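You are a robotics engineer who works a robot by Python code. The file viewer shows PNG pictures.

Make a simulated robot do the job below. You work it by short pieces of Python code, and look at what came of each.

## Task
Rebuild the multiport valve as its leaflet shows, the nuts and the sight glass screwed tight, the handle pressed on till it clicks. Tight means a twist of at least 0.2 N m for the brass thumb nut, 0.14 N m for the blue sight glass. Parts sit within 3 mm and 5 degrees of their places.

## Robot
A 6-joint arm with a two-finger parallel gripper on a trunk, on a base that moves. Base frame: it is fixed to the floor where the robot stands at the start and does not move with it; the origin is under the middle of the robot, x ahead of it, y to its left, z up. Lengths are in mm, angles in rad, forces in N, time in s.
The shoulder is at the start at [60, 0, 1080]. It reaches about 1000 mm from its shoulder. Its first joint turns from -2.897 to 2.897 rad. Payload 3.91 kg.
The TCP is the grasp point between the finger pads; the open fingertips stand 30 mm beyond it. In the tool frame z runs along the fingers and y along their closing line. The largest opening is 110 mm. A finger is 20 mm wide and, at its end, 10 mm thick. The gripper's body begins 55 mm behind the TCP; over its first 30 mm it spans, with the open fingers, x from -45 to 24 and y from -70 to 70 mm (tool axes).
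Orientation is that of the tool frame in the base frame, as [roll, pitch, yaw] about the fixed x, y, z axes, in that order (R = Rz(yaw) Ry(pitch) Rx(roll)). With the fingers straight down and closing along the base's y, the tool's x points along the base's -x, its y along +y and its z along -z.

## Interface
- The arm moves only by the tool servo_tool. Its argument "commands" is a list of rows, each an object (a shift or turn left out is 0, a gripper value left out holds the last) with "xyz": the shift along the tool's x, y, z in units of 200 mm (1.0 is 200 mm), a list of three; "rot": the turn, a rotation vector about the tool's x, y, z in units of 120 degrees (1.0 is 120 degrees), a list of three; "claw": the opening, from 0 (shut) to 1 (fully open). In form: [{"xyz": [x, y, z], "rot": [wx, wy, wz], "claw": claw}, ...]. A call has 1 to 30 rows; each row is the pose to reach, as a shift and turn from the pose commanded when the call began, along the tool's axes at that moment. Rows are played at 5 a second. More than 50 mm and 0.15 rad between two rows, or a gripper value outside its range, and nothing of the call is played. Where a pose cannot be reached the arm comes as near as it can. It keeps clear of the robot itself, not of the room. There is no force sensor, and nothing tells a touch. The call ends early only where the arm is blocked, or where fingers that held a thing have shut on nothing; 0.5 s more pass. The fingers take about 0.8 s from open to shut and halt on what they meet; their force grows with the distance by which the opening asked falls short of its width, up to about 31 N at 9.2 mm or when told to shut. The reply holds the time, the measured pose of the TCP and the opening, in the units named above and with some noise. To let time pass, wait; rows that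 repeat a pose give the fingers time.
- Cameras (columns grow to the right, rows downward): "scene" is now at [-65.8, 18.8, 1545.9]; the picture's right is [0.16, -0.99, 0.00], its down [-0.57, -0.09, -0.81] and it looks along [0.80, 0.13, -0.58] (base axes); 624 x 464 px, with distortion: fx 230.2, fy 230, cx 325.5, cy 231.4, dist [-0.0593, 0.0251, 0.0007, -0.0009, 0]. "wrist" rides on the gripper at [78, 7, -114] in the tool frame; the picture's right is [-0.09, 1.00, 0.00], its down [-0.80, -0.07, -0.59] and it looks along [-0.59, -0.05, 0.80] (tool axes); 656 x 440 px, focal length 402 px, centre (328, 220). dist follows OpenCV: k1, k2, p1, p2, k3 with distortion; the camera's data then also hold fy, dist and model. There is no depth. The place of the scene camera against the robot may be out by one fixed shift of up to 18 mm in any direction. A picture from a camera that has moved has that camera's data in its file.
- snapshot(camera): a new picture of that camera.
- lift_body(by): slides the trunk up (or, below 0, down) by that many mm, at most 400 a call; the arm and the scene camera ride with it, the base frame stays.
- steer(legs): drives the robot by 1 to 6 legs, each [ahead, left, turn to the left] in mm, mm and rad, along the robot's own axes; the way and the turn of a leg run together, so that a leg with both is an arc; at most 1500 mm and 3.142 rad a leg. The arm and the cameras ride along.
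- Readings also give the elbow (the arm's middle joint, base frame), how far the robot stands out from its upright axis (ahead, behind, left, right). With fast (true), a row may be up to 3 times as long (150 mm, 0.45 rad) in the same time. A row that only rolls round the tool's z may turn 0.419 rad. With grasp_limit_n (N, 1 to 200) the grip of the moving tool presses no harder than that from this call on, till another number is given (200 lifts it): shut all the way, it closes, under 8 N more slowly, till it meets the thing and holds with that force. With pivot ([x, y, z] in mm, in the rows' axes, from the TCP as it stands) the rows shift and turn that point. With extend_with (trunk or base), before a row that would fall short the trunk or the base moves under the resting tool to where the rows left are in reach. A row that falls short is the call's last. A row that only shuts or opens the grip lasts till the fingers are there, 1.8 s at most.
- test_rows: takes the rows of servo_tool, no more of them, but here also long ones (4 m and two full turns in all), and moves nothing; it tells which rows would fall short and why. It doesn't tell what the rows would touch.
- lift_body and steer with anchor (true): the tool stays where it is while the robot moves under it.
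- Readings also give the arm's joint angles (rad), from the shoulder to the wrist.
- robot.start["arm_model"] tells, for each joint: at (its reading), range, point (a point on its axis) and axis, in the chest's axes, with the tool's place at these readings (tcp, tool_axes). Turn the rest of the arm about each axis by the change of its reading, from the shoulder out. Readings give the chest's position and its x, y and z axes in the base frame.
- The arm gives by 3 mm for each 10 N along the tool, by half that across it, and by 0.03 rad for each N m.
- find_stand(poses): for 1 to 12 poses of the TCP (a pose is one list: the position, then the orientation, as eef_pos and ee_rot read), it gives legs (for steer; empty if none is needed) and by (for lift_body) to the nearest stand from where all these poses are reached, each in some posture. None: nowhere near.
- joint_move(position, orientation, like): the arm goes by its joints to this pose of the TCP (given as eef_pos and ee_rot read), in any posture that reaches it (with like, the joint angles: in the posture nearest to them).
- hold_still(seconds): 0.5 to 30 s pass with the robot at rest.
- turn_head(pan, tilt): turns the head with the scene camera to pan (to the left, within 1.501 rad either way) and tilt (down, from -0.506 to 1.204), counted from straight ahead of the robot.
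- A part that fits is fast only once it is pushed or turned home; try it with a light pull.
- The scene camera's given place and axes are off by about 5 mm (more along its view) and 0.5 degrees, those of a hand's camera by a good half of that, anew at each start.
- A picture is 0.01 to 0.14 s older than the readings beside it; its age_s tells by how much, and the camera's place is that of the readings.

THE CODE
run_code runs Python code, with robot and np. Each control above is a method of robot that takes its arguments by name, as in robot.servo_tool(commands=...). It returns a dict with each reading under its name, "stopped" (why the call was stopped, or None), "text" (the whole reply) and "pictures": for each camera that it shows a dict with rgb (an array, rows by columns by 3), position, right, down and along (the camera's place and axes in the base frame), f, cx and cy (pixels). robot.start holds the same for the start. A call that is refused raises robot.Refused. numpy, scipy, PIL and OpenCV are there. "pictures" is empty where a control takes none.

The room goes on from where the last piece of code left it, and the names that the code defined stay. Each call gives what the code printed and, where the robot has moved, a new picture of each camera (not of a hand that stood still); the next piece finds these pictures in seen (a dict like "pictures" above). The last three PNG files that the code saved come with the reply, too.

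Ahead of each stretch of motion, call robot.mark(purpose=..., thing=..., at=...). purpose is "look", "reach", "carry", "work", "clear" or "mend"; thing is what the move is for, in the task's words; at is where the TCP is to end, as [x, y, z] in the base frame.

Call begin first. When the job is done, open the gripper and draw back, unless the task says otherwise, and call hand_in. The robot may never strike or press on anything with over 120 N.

Request:
begin()

```text
The code runs in /workdir/runs/start0.
t: 0.0
eef_pos: [301.7, 379.7, 1142.2]
ee_rot: [-3.139, 0.001, -3.141]
gripper_width: 110.0
joint angles: [-1.147, 0.379, 0.0, 1.482, 0.0, 1.281, 1.145]
elbow: [106.8, 103.1, 1499.4]
trunk travel left (down, up): [-495.0, 45.0]
robot x, y, heading: [-0.9, -0.8, -0.003]
stands out: [349.0, 280.0, 455.0, 280.0]
chest position: [0.3, 1.7, 1080.4]
chest axes: [[1.0, 0.0, -0.0001], [0.0, 1.0, -0.0012], [0.0001, 0.0012, 1.0]]
head pan, tilt: [0.162, 0.62]
at 0 s; pictures: scene, wrist
```

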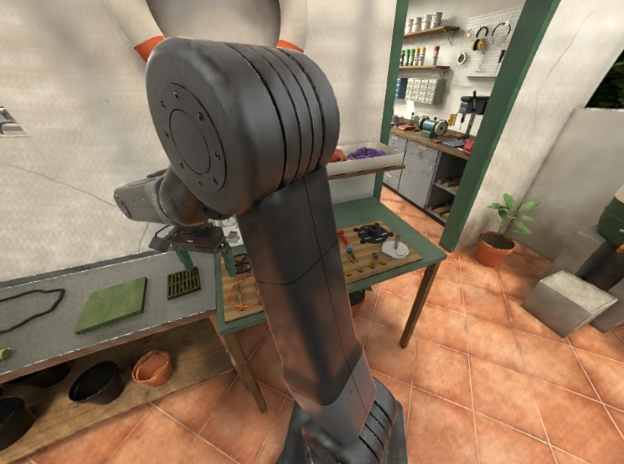

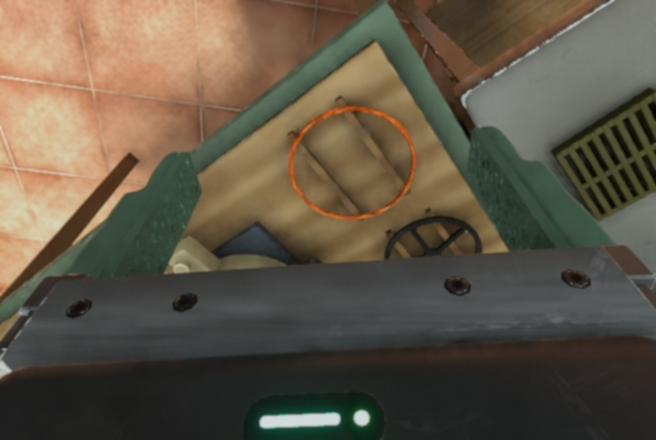

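```python
import json
s=robot.start
for k,v in s.items():
    if k!='pictures': print(k,v)
for c,p in s['pictures'].items():
    print(c,{k:(v if k!='rgb' else v.shape) for k,v in p.items()})
from PIL import Image
im=Image.fromarray(s['pictures']['scene']['rgb'])
im.crop((200,170,460,350)).resize((1300,900),Image.LANCZOS).save('a.png')
print([m for m in dir(robot) if not m.startswith('_')])
```

```text
stopped None
text t: 0.0
eef_pos: [301.7, 379.7, 1142.2]
ee_rot: [-3.139, 0.001, -3.141]
gripper_width: 110.0
joint angles: [-1.147, 0.379, 0.0, 1.482, 0.0, 1.281, 1.145]
elbow: [106.8, 103.1, 1499.4]
trunk travel left (down, up): [-495.0, 45.0]
robot x, y, heading: [-0.9, -0.8, -0.003]
stands out: [349.0, 280.0, 455.0, 280.0]
chest position: [0.3, 1.7, 1080.4]
chest axes: [[1.0, 0.0, -0.0001], [0.0, 1.0, -0.0012], [0.0001, 0.0012, 1.0]]
head pan, tilt: [0.162, 0.62]
t 0.0
eef_pos [301.7, 379.7, 1142.2]
ee_rot [-3.139, 0.001, -3.141]
gripper_width 110.0
joint angles [-1.147, 0.379, 0.0, 1.482, 0.0, 1.281, 1.145]
elbow [106.8, 103.1, 1499.4]
trunk travel left (down, up) [-495.0, 45.0]
robot x, y, heading [-0.9, -0.8, -0.003]
stands out [349.0, 280.0, 455.0, 280.0]
chest position [0.3, 1.7, 1080.4]
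chest axes [[1.0, 0.0, -0.0001], [0.0, 1.0, -0.0012], [0.0001, 0.0012, 1.0]]
head pan, tilt [0.162, 0.62]
arm_model {'at': [-1.14581, 0.37891, 0.0, 1.48213, 0.0, 1.28055, 1.14581], 'range': [[-2.86234, 2.86234], [-1.46608, 2.05949], [0.0, 0.0], [0.03491, 2.6529], [-2.86234, 2.86234], [-2.00713, 2.00713], [-3.00197, 3.00197]], 'point': [[59.9, -1.1, -179.9], [59.9, -1.3, 0.1], [79.5, 42.1, 120.0], [106.2, 100.8, 418.2], [145.9, 188.5, 337.5], [301.9, 375.4, 267.7], [301.9, 375.5, 197.7]], 'axis': [[0.0001, 0.0012, -1.0], [-0.9111, 0.4122, 0.0004], [0.0, 0.0, 0.0], [-0.9111, 0.4122, 0.0004], [0.395, 0.8733, -0.285], [-0.9111, 0.4122, 0.0003], [0.0002, 0.0012, -1.0]], 'slides': [False, False, False, False, False, False, False], 'tcp': [301.9, 375.7, 62.7], 'tool_axes': [[-1.0, -0.0001, -0.0002], [-0.0001, 1.0, 0.0012], [0.0002, 0.0012, -1.0]]}
scene {'position': array([ -65.8,   18.8, 1545.9]), 'right': array([ 0.1615, -0.9869,  0.0011]), 'down': array([-0.5729, -0.0947, -0.8141]), 'along': array([ 0.8036,  0.1308, -0.5807]), 'f': 230.2, 'cx': 325.5, 'cy': 231.4, 'fy': 230.0, 'dist': array([-0.0593,  0.0251,  0.0007, -0.0009,  0.    ]), 'model': 'radial', 'age_s': 0.031, 'rgb': (464, 624, 3)}
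wrist {'position': array([ 225.6,  385.3, 1256.7]), 'right': array([8.90e-02, 9.96e-01, 5.00e-04]), 'down': array([ 0.8004, -0.0718,  0.5951]), 'along': array([ 0.5927, -0.0525, -0.8037]), 'f': 401.5, 'cx': 328.0, 'cy': 220.0, 'age_s': 0.031, 'rgb': (440, 656, 3)}
['Refused', 'start']
at 0 s; pictures: a.png
```

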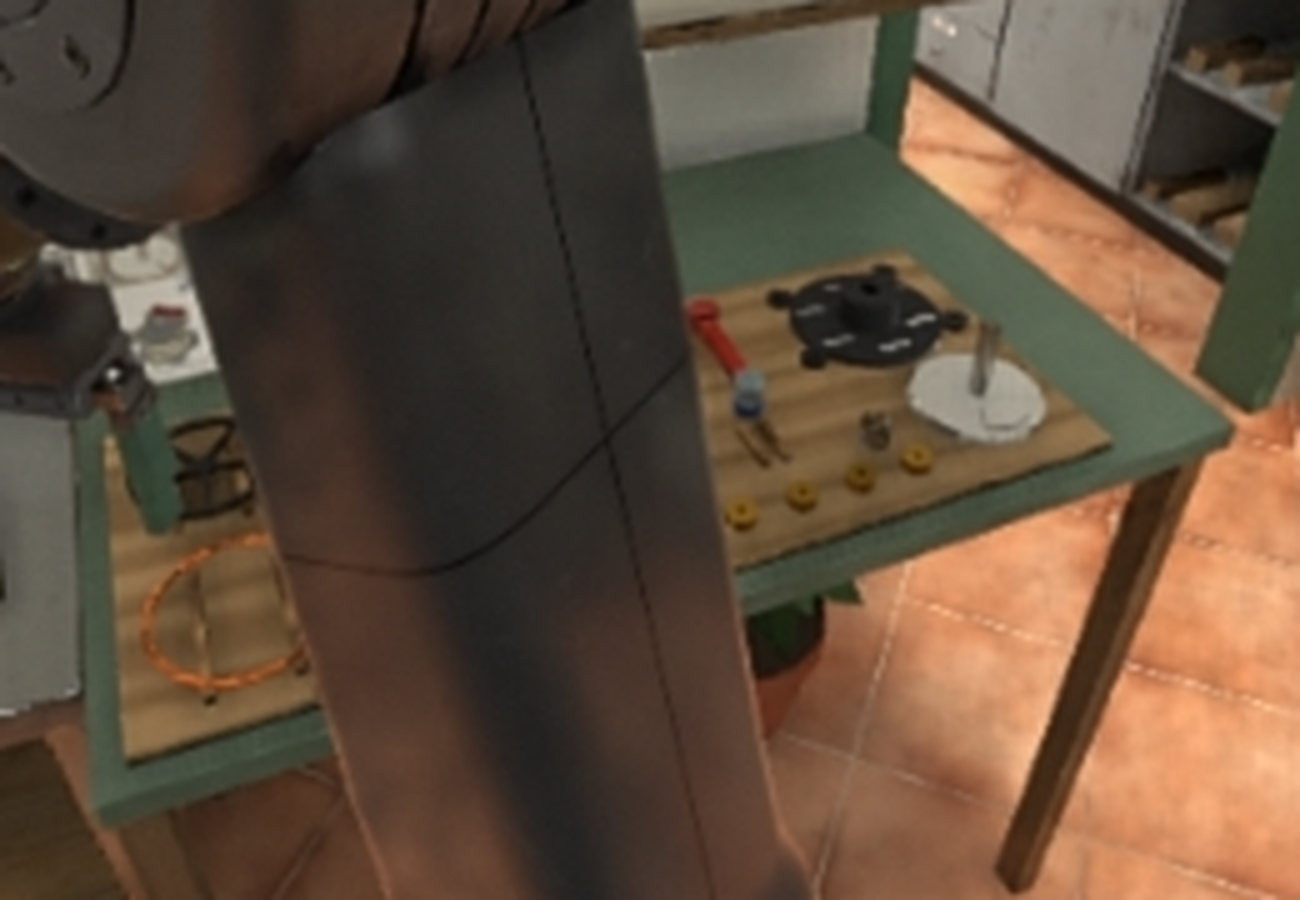

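```python
import cv2, time
from scipy.spatial.transform import Rotation as Rot
np.set_printoptions(precision=3,suppress=True,linewidth=160)
def Kof(p): return np.array([[p['f'],0,p['cx']],[0,p.get('fy',p['f']),p['cy']],[0,0,1.]])
def Rcam(p):
    M=np.array([p['right'],p['down'],p['along']],float).T
    u,_,vt=np.linalg.svd(M); return u@vt
def ray(p,u,v):
    d=p.get('dist',None)
    if d is None: x=(u-p['cx'])/p['f']; y=(v-p['cy'])/p['f']
    else: x,y=cv2.undistortPointsIter(np.array([[[u,v]]],float),Kof(p),np.array(d,float),None,None,(3,50,1e-9))[0,0]
    r=Rcam(p)@np.array([x,y,1.]); return np.array(p['position'],float), r/np.linalg.norm(r)
def onz(p,u,v,z):
    o,d=ray(p,u,v); return o+d*(z-o[2])/d[2]
def proj(p,P):
    P=np.atleast_2d(np.array(P,float)); c=(P-np.array(p['position']))@Rcam(p)
    d=p.get('dist',None)
    uv,_=cv2.projectPoints(c,np.zeros(3),np.zeros(3),Kof(p),np.zeros(5) if d is None else np.array(d,float))
    return uv[:,0,:]
def tri(obs):
    A=np.zeros((3,3));b=np.zeros(3);L=[]
    for p,u,v in obs:
        o,d=ray(p,u,v);M=np.eye(3)-np.outer(d,d);A+=M;b+=M@o;L.append((o,M))
    X=np.linalg.solve(A,b);return X,[round(float(np.linalg.norm(M@(X-o))),2) for o,M in L]
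def crop(p,box,scale,name,grid=True,gamma=None,rot180=False):
    rgb=p['rgb'] if isinstance(p,dict) else p
    x0,y0,x1,y1=[int(b) for b in box]
    im=Image.fromarray(rgb).crop((x0,y0,x1,y1)).resize((int((x1-x0)*scale),int((y1-y0)*scale)),Image.BICUBIC)
    a=np.array(im)
    if gamma: a=(255*(a/255.)**gamma).astype(np.uint8)
    if rot180: a=np.ascontiguousarray(a[::-1,::-1])
    elif grid:
        st=10 if scale>=5 else (20 if scale>=3 else 50)
        for x in range((x0//st+1)*st,x1,st):
            X=int((x-x0+.5)*scale);cv2.line(a,(X,0),(X,8),(255,255,0),1);cv2.putText(a,str(x),(X-12,20),0,.38,(255,255,0),1)
        for y in range((y0//st+1)*st,y1,st):
            Y=int((y-y0+.5)*scale);cv2.line(a,(0,Y),(8,Y),(255,255,0),1);cv2.putText(a,str(y),(10,Y+4),0,.38,(255,255,0),1)
    Image.fromarray(a).save(name);return a
S0=robot.start['pictures']['scene'];W0=robot.start['pictures']['wrist']
print(tri([(S0,200+130/5,170+762/5),(W0,376,41)]))
print(tri([(S0,200+97/5,170+808/5),(W0,386,1)]))
print(tri([(S0,200+210/5,170+692/5),(W0,339,99)]))
```

```text
(array([319.887, 422.924, 848.181]), [0.08, 0.08])
(array([288.719, 433.193, 839.115]), [0.71, 0.71])
(array([366.71 , 383.098, 869.519]), [1.78, 1.78])
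at 0 s; pictures: none, as the robot has not moved
```

```python
def sc(x,y,z=848): return onz(S0,200+x/5-.4,170+y/5-.4,z)
for n,(x,y,z) in dict(c1=(130,762,848),c2=(1110,443,848),c3=(900,252,848),c4=(107,435,848),t1=(97,808,842),t2=(1232,422,842),nut1=(742,515,858),nut4=(917,458,858),spring=(875,432,860),rotor=(977,398,858),cover=(868,320,860),handle=(705,312,860),glass=(748,400,870),leaf1=(152,380,846),leaf2=(215,368,846),leaf3=(75,250,846)).items():
    print(n,sc(x,y,z))
for n,(u,v,z) in dict(ring=(353,162,865),spider=(434,250,865),plate=(257,223,852),body=(255,257,900)).items(): print(n,onz(W0,u,v,z))
crop(W0,(150,0,550,290),3,'a.png');crop(S0,(190,200,270,300),10,'b.png');
```

```text
c1 [321.232 425.102 848.   ]
c2 [ 764.558 -287.905  848.   ]
c3 [1059.104 -107.037  848.   ]
c4 [626.717 614.657 848.   ]
t1 [288.938 433.165 842.   ]
t2 [ 820.353 -411.169  842.   ]
nut1 [612.444  34.985 858.   ]
nut4 [ 705.477 -110.771  858.   ]
spring [731.913 -74.291 860.   ]
rotor [ 797.774 -169.709  858.   ]
cover [903.921 -68.893 860.   ]
handle [890.734  96.264 860.   ]
glass [746.082  41.428 870.   ]
leaf1 [710.085 614.695 846.   ]
leaf2 [737.909 562.075 846.   ]
leaf3 [914.51  819.916 846.   ]
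ring [438.118 394.045 865.   ]
spider [574.458 491.118 865.   ]
plate [520.774 269.252 852.   ]
body [535.343 270.874 900.   ]
at 0 s; pictures: a.png, b.png
```

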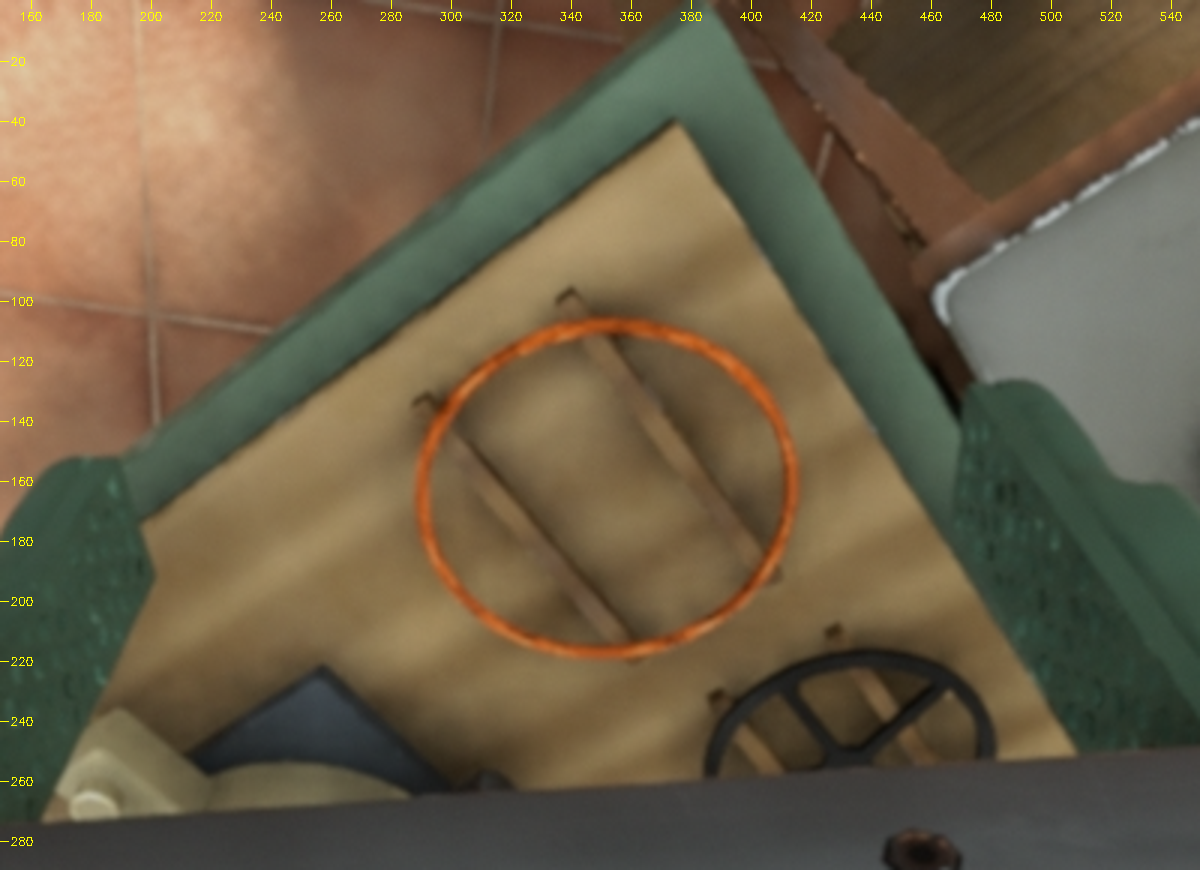

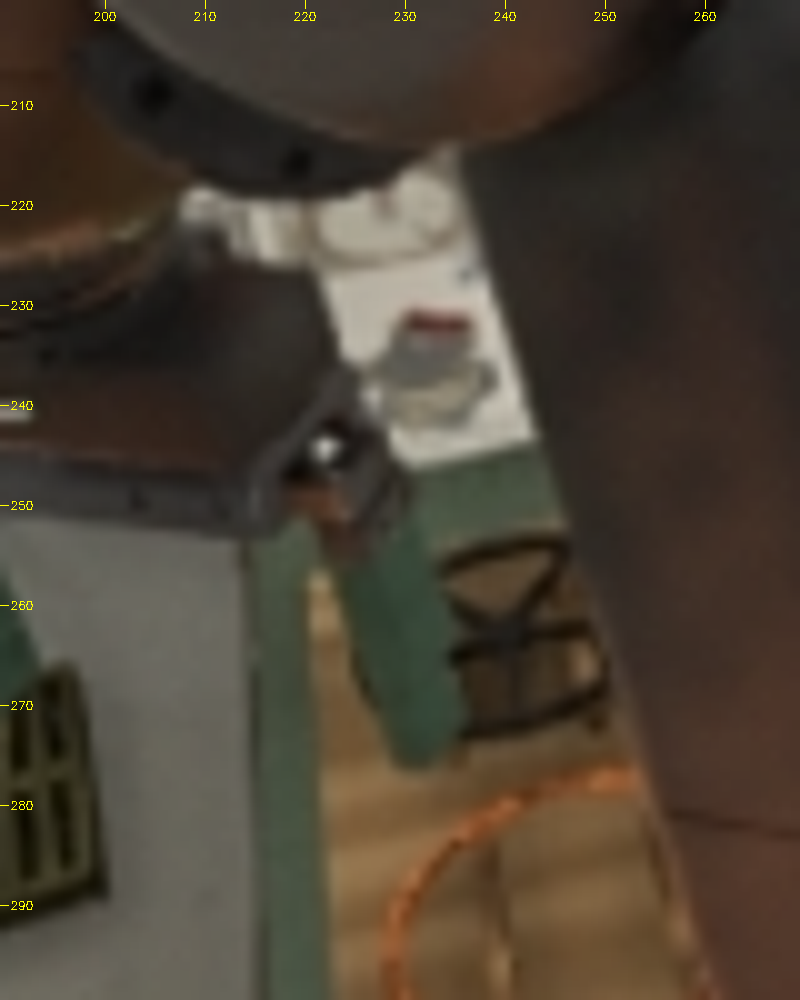

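```python
robot.mark(purpose="reach",thing="multiport valve parts",at=[482,275,1142])
r=robot.steer(legs=[[180,-105,0]])
print(r['text'])
```

```text
t: 2.0
eef_pos: [483.0, 271.2, 1142.3]
ee_rot: [-3.139, 0.001, 3.136]
gripper_width: 110.0
joint angles: [-1.147, 0.379, 0.0, 1.48, 0.0, 1.283, 1.147]
elbow: [283.4, -3.0, 1496.6]
trunk travel left (down, up): [-495.0, 45.0]
robot x, y, heading: [181.3, -104.1, -0.009]
stands out: [350.0, 280.0, 455.0, 280.0]
chest position: [177.6, -103.9, 1081.5]
chest axes: [[1.0, -0.0054, -0.0002], [0.0054, 1.0, -0.0011], [0.0002, 0.0011, 1.0]]
head pan, tilt: [0.162, 0.62]
at 2 s; pictures: scene, wrist
```

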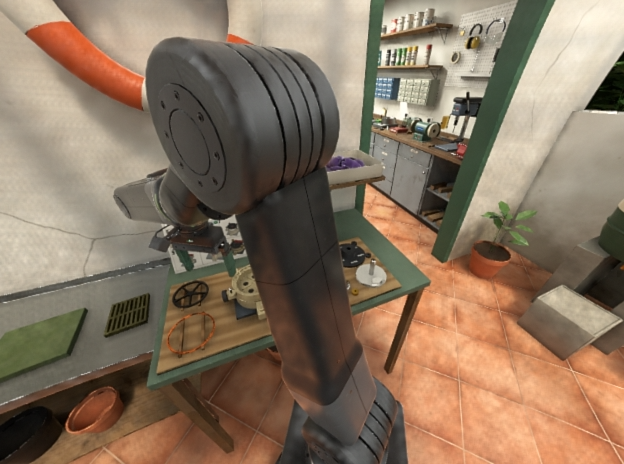

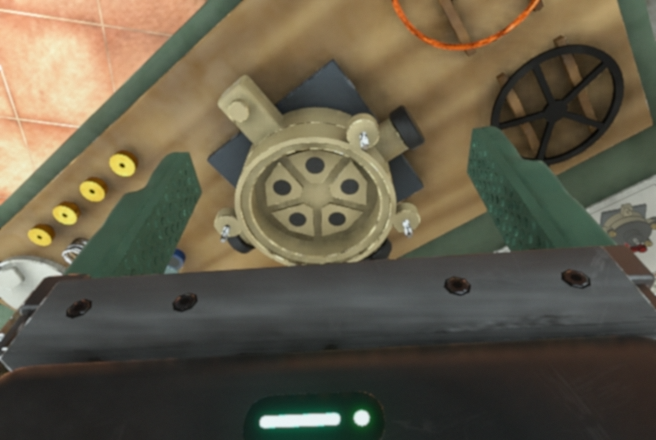

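```python
S1=seen['scene'];W1=seen['wrist']
crop(W1,(190,50,440,280),4.5,'a.png');crop(S1,(145,200,285,370),6,'b.png');crop(W1,(470,20,656,260),4,'c.png');
print(tri([(W0,257,222),(W1,333,60)]))
print(onz(W1,315,200,910))
```

```text
(array([505.162, 274.539, 870.947]), [0.53, 0.53])
[630.912 244.26  910.   ]
at 2 s; pictures: a.png, b.png, c.png
```

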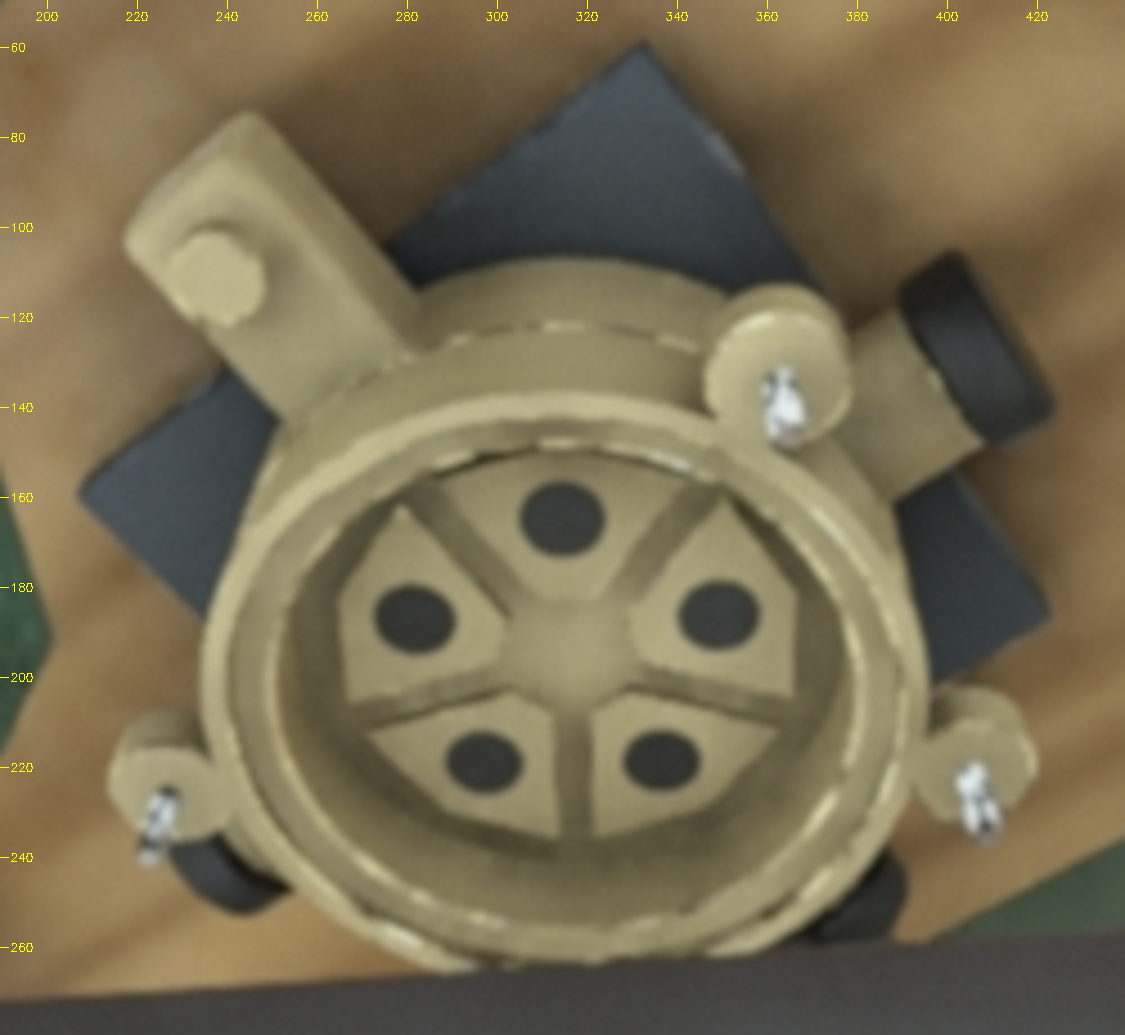

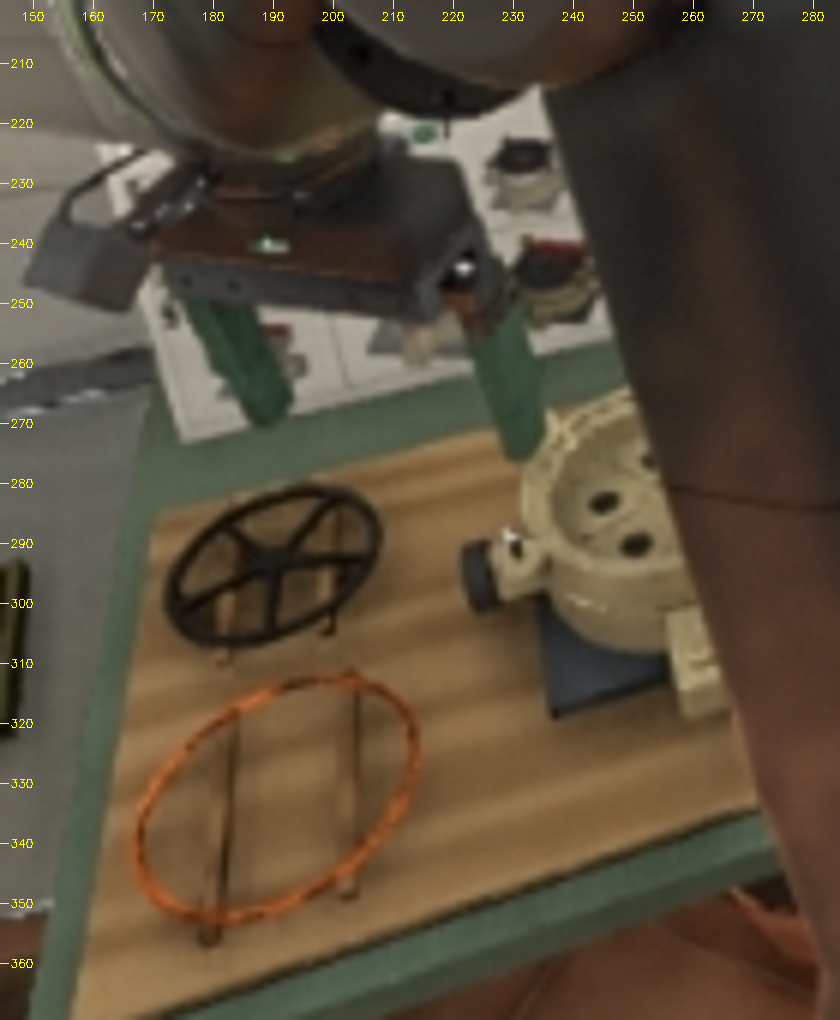

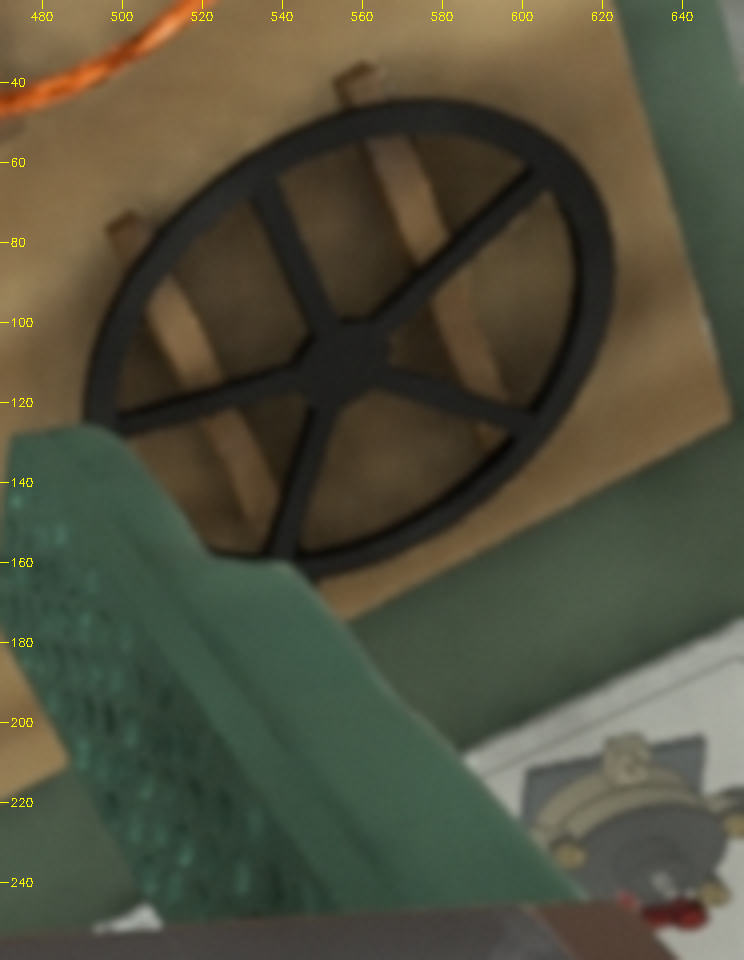

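```python
nA=np.array([np.cos(.556),np.sin(.556),0]);nL=np.array([-nA[1],nA[0],0])
def al(P): P=np.array(P);return np.array([P@nA,P@nL,P[2]])
def fromal(a,l,z): return a*nA+l*nL+np.array([0,0,z])
for o in ([(S0,230.5,246.3),(S1,175,273.5)],[(S0,207.5,219),(S1,160.5,223.5)],[(S0,235.5,232),(S1,192,254.5),(W1,641,248)],[(S1,170.5,285.7),(W1,652,124)],[(S1,189.5,293.5),(W1,555,109),(W0,433,254)],[(S1,229.5,289),(W1,364,145)]):
    X,e=tri(o);print(X,al(X),e)
print(al(onz(S1,246,257,845)))
```

```text
[570.375 507.214 973.876] [752.165 129.774 973.876] [4.75, 4.75]
[808.802 765.479 962.053] [1090.989  223.297  962.053] [34.04, 34.04]
[716.613 572.927 927.943] [911.059 108.406 927.943] [3.39, 8.88, 12.16]
[590.121 581.964 881.895] [808.389 182.843 881.895] [1.81, 1.81]
[566.637 484.938 882.182] [737.233 112.826 882.182] [2.12, 2.63, 1.14]
[544.648 293.649 971.071] [617.595 -38.044 971.071] [0.89, 0.89]
[ 910.384 -102.895  845.   ]
at 2 s; pictures: none, as the robot has not moved
```

```python
for S,bl,tl in ((S0,(230.5,246.3),(207.5,219)),(S1,(175,273.5),(160.5,223.5))):
    B=onz(S,*bl,856);print(al(B));o,d=ray(S,*tl);T=o+d*((B-o)@nL)/(d@nL);print(al(T))
print(tri([(W0,427.5,210),(W1,558,39)]),tri([(W0,389,232),(W1,501,76)]))
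ST={'r':r}
def Rof(r): return Rot.from_euler('xyz',r['ee_rot']).as_matrix()
CMD={'p':np.array(r['eef_pos']),'R':Rof(r),'c':1.0}
def Rdown(psi,tilt=0.,roll=0.):
    # psi: heading in which the hand camera looks (tool -x); tilt>0 swings the fingers forward along psi
    R0=np.diag([-1.,1,-1])
    return Rot.from_euler('z',psi).as_matrix()@Rot.from_euler('y',-tilt).as_matrix()@Rot.from_euler('x',roll).as_matrix()@R0
def row(p,R,c=None,p0=None,R0=None):
    p0=CMD['p'] if p0 is None else p0;R0=CMD['R'] if R0 is None else R0
    d={'xyz':(R0.T@(np.array(p)-p0)/200).tolist(),'rot':(Rot.from_matrix(R0.T@R).as_rotvec()/np.radians(120)).tolist()}
    if c is not None: d['claw']=float(np.clip(c,0,1))
    return d
CAMP=np.array([78,7,-114.])
Rl=Rdown(.556+.09,np.radians(38));cam=fromal(590,-20,1170);pl=cam-Rl@CAMP
print(pl,al(pl))
print(robot.test_rows(commands=[row(pl,Rl)])['text'])
for W,rr in ((W0,robot.start),(W1,r)):
    print(Rof(rr).T@(W['position']-rr['eef_pos']));print(Rof(rr).T@Rcam(W))
```

```text
[907.158 144.081 856.   ]
[ 546.849  144.081 1221.376]
[905.619 187.312 856.   ]
[1011.21   187.312 1042.054]
(array([506.756, 477.375, 868.81 ]), [1.0, 1.0]) (array([535.304, 431.878, 869.203]), [1.3, 1.3])
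[ 621.022  368.074 1128.188] [ 721.747  -15.139 1128.188]
every row is in reach
[  75.982    5.348 -114.59 ]
[[-0.09  -0.801 -0.592]
 [ 0.996 -0.074 -0.051]
 [-0.003 -0.594  0.804]]
[  78.533    7.768 -112.899]
[[-0.088 -0.802 -0.59 ]
 [ 0.996 -0.071 -0.052]
 [-0.    -0.592  0.806]]
at 2 s; pictures: scene, wrist
```

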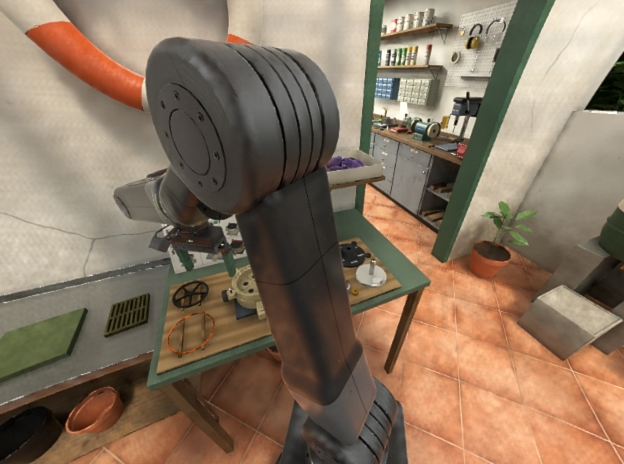

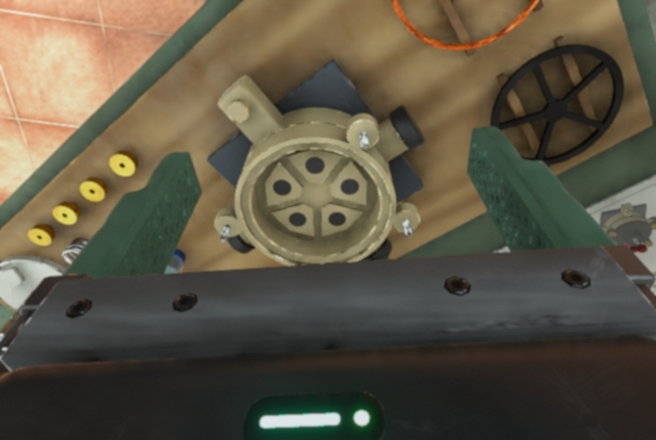

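```python
def snap(cam='wrist',n=1):
    rs=[robot.snapshot(camera=cam) for _ in range(n)]
    ps=[x['pictures'][cam] for x in rs]
    p=dict(ps[-1])
    for k in ('position','right','down','along'): p[k]=np.mean([q[k] for q in ps],0)
    p['f32']=np.mean([q['rgb'].astype(np.float32) for q in ps],0)
    p['rgb']=np.clip(p['f32']+.5,0,255).astype(np.uint8)
    p['rs']=[{k:v for k,v in x.items() if k!='pictures'} for x in rs]
    p['poss']=np.array([q['position'] for q in ps])
    if 'eef_pos' in rs[0]:
        p['tcp']=np.mean([x['eef_pos'] for x in rs],0)
        p['R']=Rot.from_euler('xyz',[x['ee_rot'] for x in rs]).mean().as_matrix()
        p['w']=np.mean([x['gripper_width'] for x in rs])
    p['cp']=CMD['p'].copy();p['cR']=CMD['R'].copy()
    return p
t0=time.time();W1=snap(n=10);print(time.time()-t0)
print(W1['rs'][0]['text']);print(W1['poss']);print([x.get('eef_pos') for x in W1['rs']],[x.get('t') for x in W1['rs']])
```

```text
3.6278765201568604
taken
[[ 404.4  279.7 1255.1]
 [ 404.4  279.7 1255.1]
 [ 404.4  279.7 1255.1]
 [ 404.4  279.7 1255.1]
 [ 404.4  279.7 1255.1]
 [ 404.4  279.7 1255.1]
 [ 404.4  279.7 1255.1]
 [ 404.4  279.7 1255.1]
 [ 404.4  279.7 1255.1]
 [ 404.4  279.7 1255.1]]
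[None, None, None, None, None, None, None, None, None, None] [None, None, None, None, None, None, None, None, None, None]
at 2 s; pictures: none, as the robot has not moved
```

```python
LOG=[]
print(np.abs(W1['f32']-seen['wrist']['rgb']).mean())
RC=Rof(robot.start).T@Rcam(W0)   # camera axes in the tool frame (refined as readings come in)
def path(wps,step=45.,rstep=.14,ease=True):
    """wps: list of (p,R,claw[,step]); returns list of (p,R,c)"""
    p0,R0,c0=CMD['p'],CMD['R'],CMD['c'];out=[]
    for w in wps:
        p1=p0 if w[0] is None else np.array(w[0],float);R1=R0 if w[1] is None else w[1];c1=c0 if w[2] is None else w[2]
        s=w[3] if len(w)>3 else step
        rv=Rot.from_matrix(R0.T@R1).as_rotvec()
        n=int(max(1,np.ceil(np.linalg.norm(p1-p0)/s-1e-6),np.ceil(np.linalg.norm(rv)/rstep-1e-6)))
        for i in range(1,n+1):
            t=i/n;out.append((p0+(p1-p0)*t,R0@Rot.from_rotvec(rv*t).as_matrix(),c0+(c1-c0)*t))
        p0,R0,c0=p1,R1,c1
    return out
def play(P,show=True,**kw):
    for i in range(0,len(P),30):
        ch=P[i:i+30];rows=[];cl=CMD['c']
        for p,R,c in ch:
            rows.append(row(p,R,c if abs(c-cl)>1e-9 else None));cl=c
        r=robot.servo_tool(commands=rows,**kw)
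        CMD['p'],CMD['R'],CMD['c']=ch[-1][0].copy(),ch[-1][1].copy(),ch[-1][2]
        ST['r']=r;LOG.append((r,CMD['p'].copy(),CMD['R'].copy()))
        if r['stopped']:
            print('STOPPED',r['text']);raise RuntimeError('stopped')
    if show: print('t',r['t'],'pos',r['eef_pos'],'cmd',CMD['p'],'drot',Rot.from_matrix(Rof(r)@CMD['R'].T).as_rotvec(),'w',r['gripper_width'],'q',r['joint angles'])
    return r
def go(*wps,step=45.,rstep=.14,**kw): return play(path(wps,step,rstep),**kw)
def test(*poses): print(robot.test_rows(commands=[row(p,R) for p,R in poses])['text'])
# commanded pose now: start pose carried along with the base
CMD['R']=Rdown(-0.0054);CMD['p']=np.array(W1['position'])-CMD['R']@CAMP
print(CMD['p'])
Rl=Rdown(.556+.05,np.radians(36));cam=fromal(620,-10,1135);pl=cam-Rl@CAMP
robot.mark(purpose="look",thing="leaflet",at=pl.tolist())
r=go((pl,Rl,None));print(r['text'],r['pictures'].keys())
```

```text
3.5479004
[ 482.361  272.279 1141.1  ]
t 4.4 pos [643.2, 384.6, 1087.6] cmd [ 642.819  387.093 1088.619] drot [-0.007  0.004 -0.002] w 110.0 q [-1.058, 0.639, 0.0, 1.475, -0.541, 0.517, 0.852]
t: 4.4
eef_pos: [643.2, 384.6, 1087.6]
ee_rot: [-3.138, 0.621, -2.535]
gripper_width: 110.0
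joint angles: [-1.058, 0.639, 0.0, 1.475, -0.541, 0.517, 0.852]
elbow: [345.2, 83.8, 1455.0]
joints allow a turn about the tool's z of: [2.094, -3.84]
trunk travel left (down, up): [-495.0, 45.0]
robot x, y, heading: [181.4, -104.2, -0.009]
stands out: [519.0, 280.0, 560.0, 280.0]
chest position: [178.0, -103.6, 1081.5]
chest axes: [[1.0, -0.0053, -0.0005], [0.0053, 1.0, -0.0015], [0.0005, 0.0015, 1.0]]
head pan, tilt: [0.162, 0.62] dict_keys([])
at 4 s; pictures: scene, wrist
```

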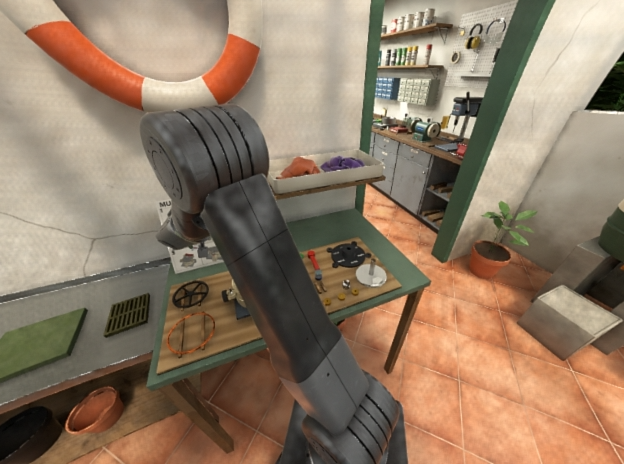

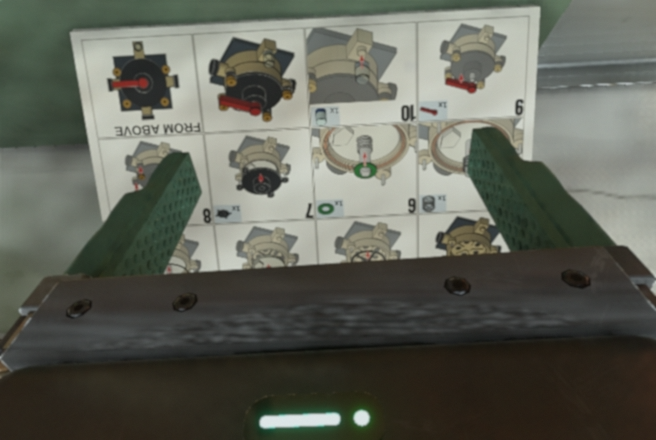

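```python
L1=snap(n=16);S2=snap('scene',16)
crop(L1,(300,0,550,270),5,'a.png',rot180=True);crop(L1,(65,10,325,280),5,'b.png',rot180=True);crop(S2,(295,230,405,315),11,'c.png');
```

```text
at 4 s; pictures: a.png, b.png, c.png
```

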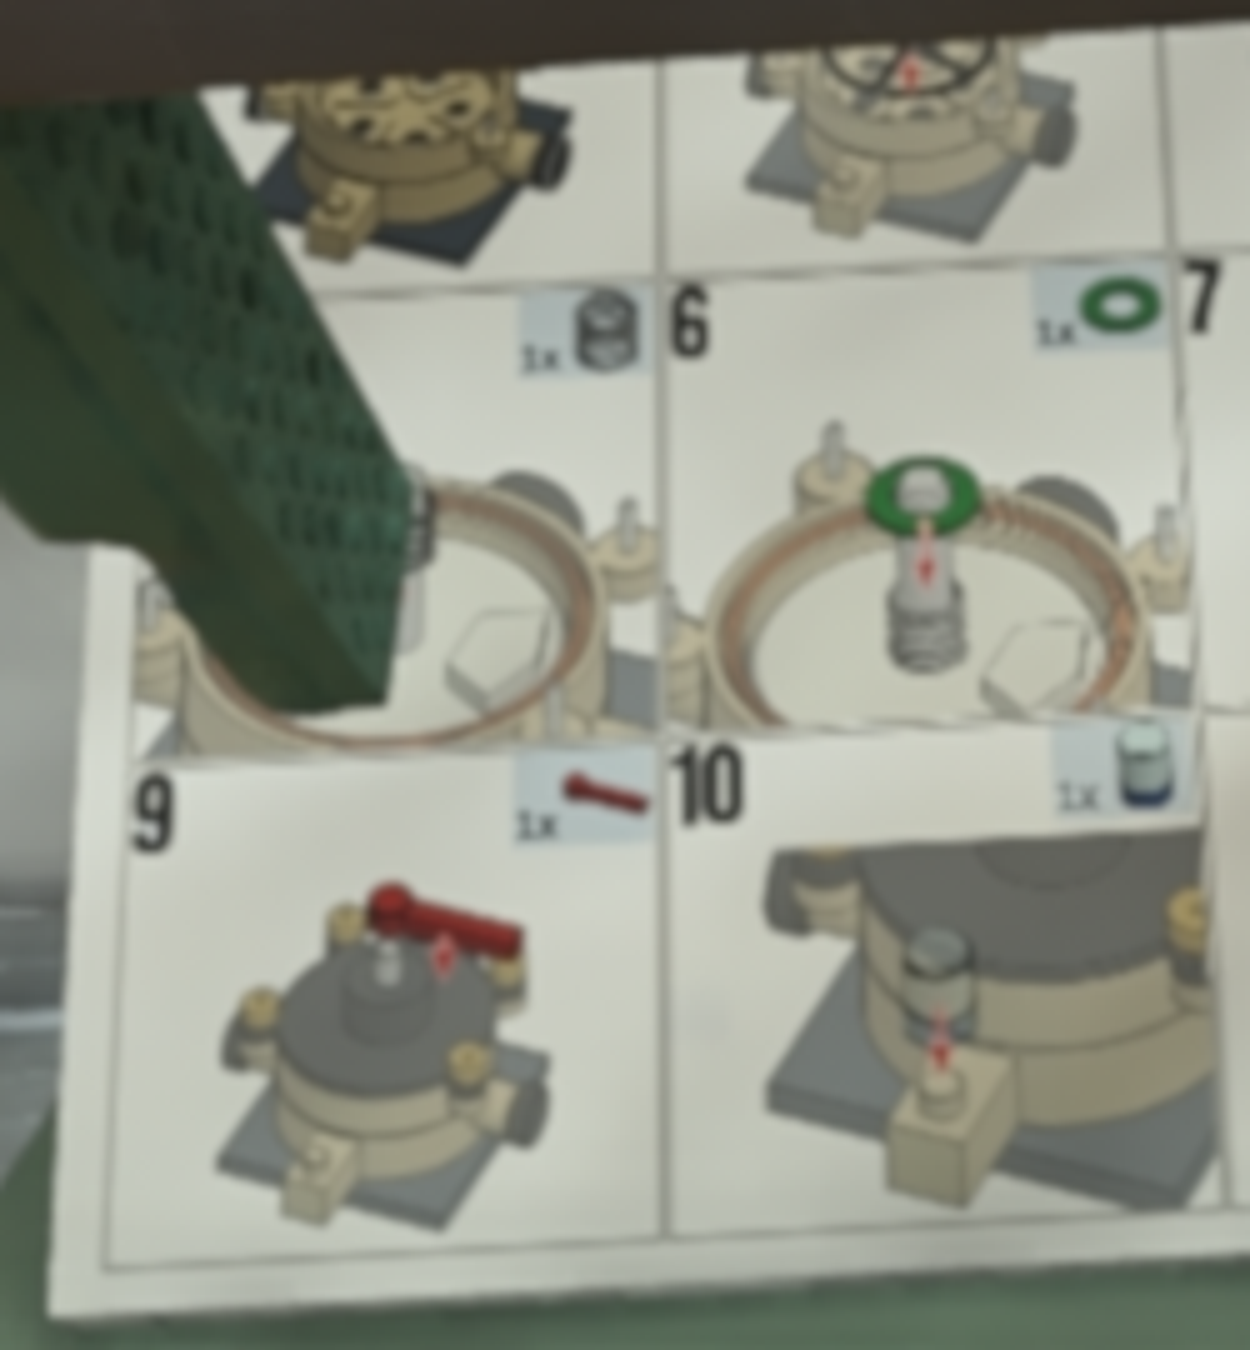

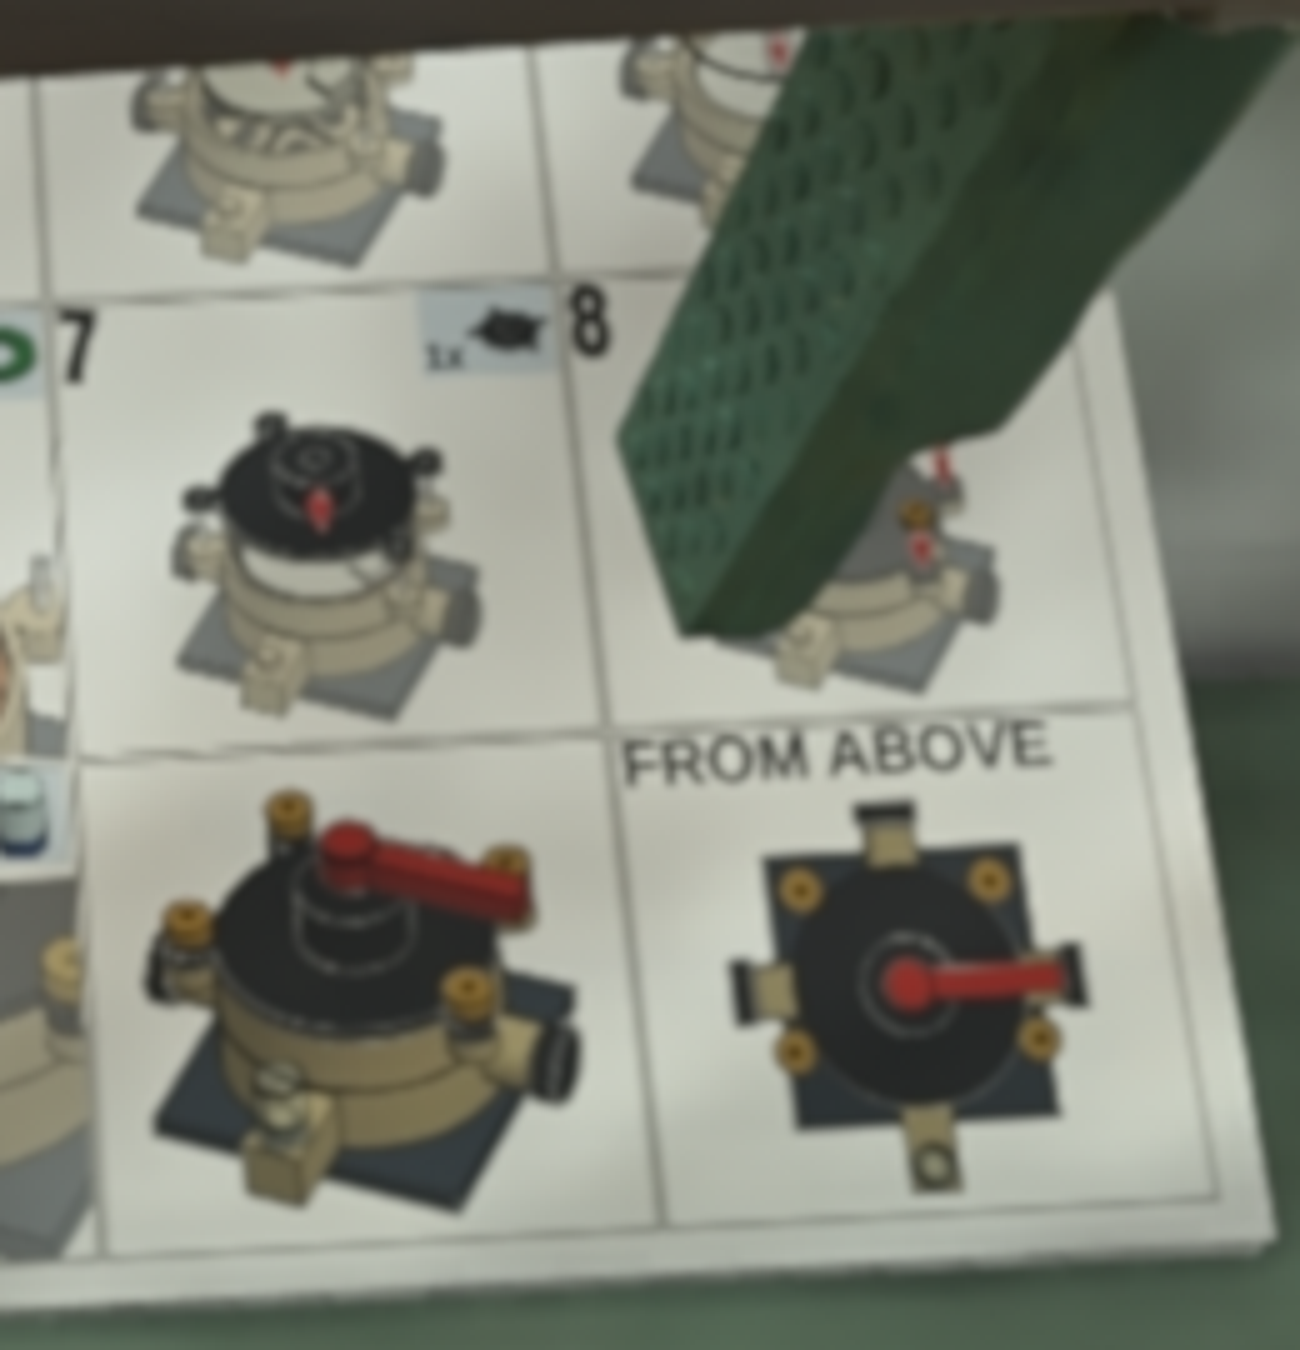

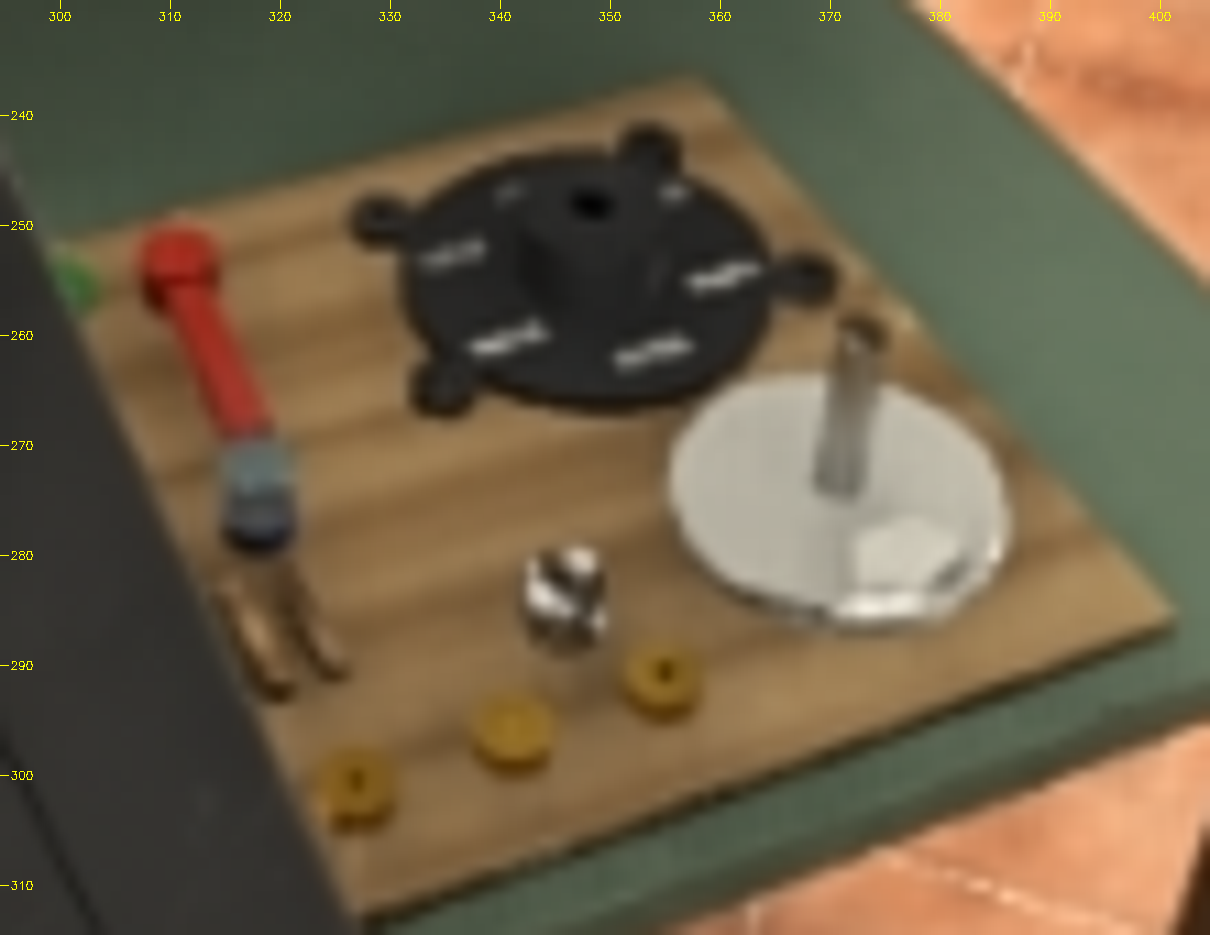

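```python
Rl=Rdown(.556+.05,np.radians(42));cam=fromal(635,-25,1215);pl=cam-Rl@CAMP
robot.mark(purpose="look",thing="leaflet",at=pl.tolist())
r=go((pl,Rl,None))
L2=snap(n=16)
crop(L2,(300,0,570,270),4.5,'a.png',rot180=True);crop(L2,(75,0,345,280),4.5,'b.png',rot180=True);
```

```text
t 5.5 pos [665.6, 381.9, 1183.6] cmd [ 666.875  384.625 1182.474] drot [-0.006 -0.     0.003] w 110.0 q [-1.033, 0.539, 0.0, 1.37, -0.501, 0.607, 0.74]
at 5 s; pictures: scene, wrist, a.png, b.png
```

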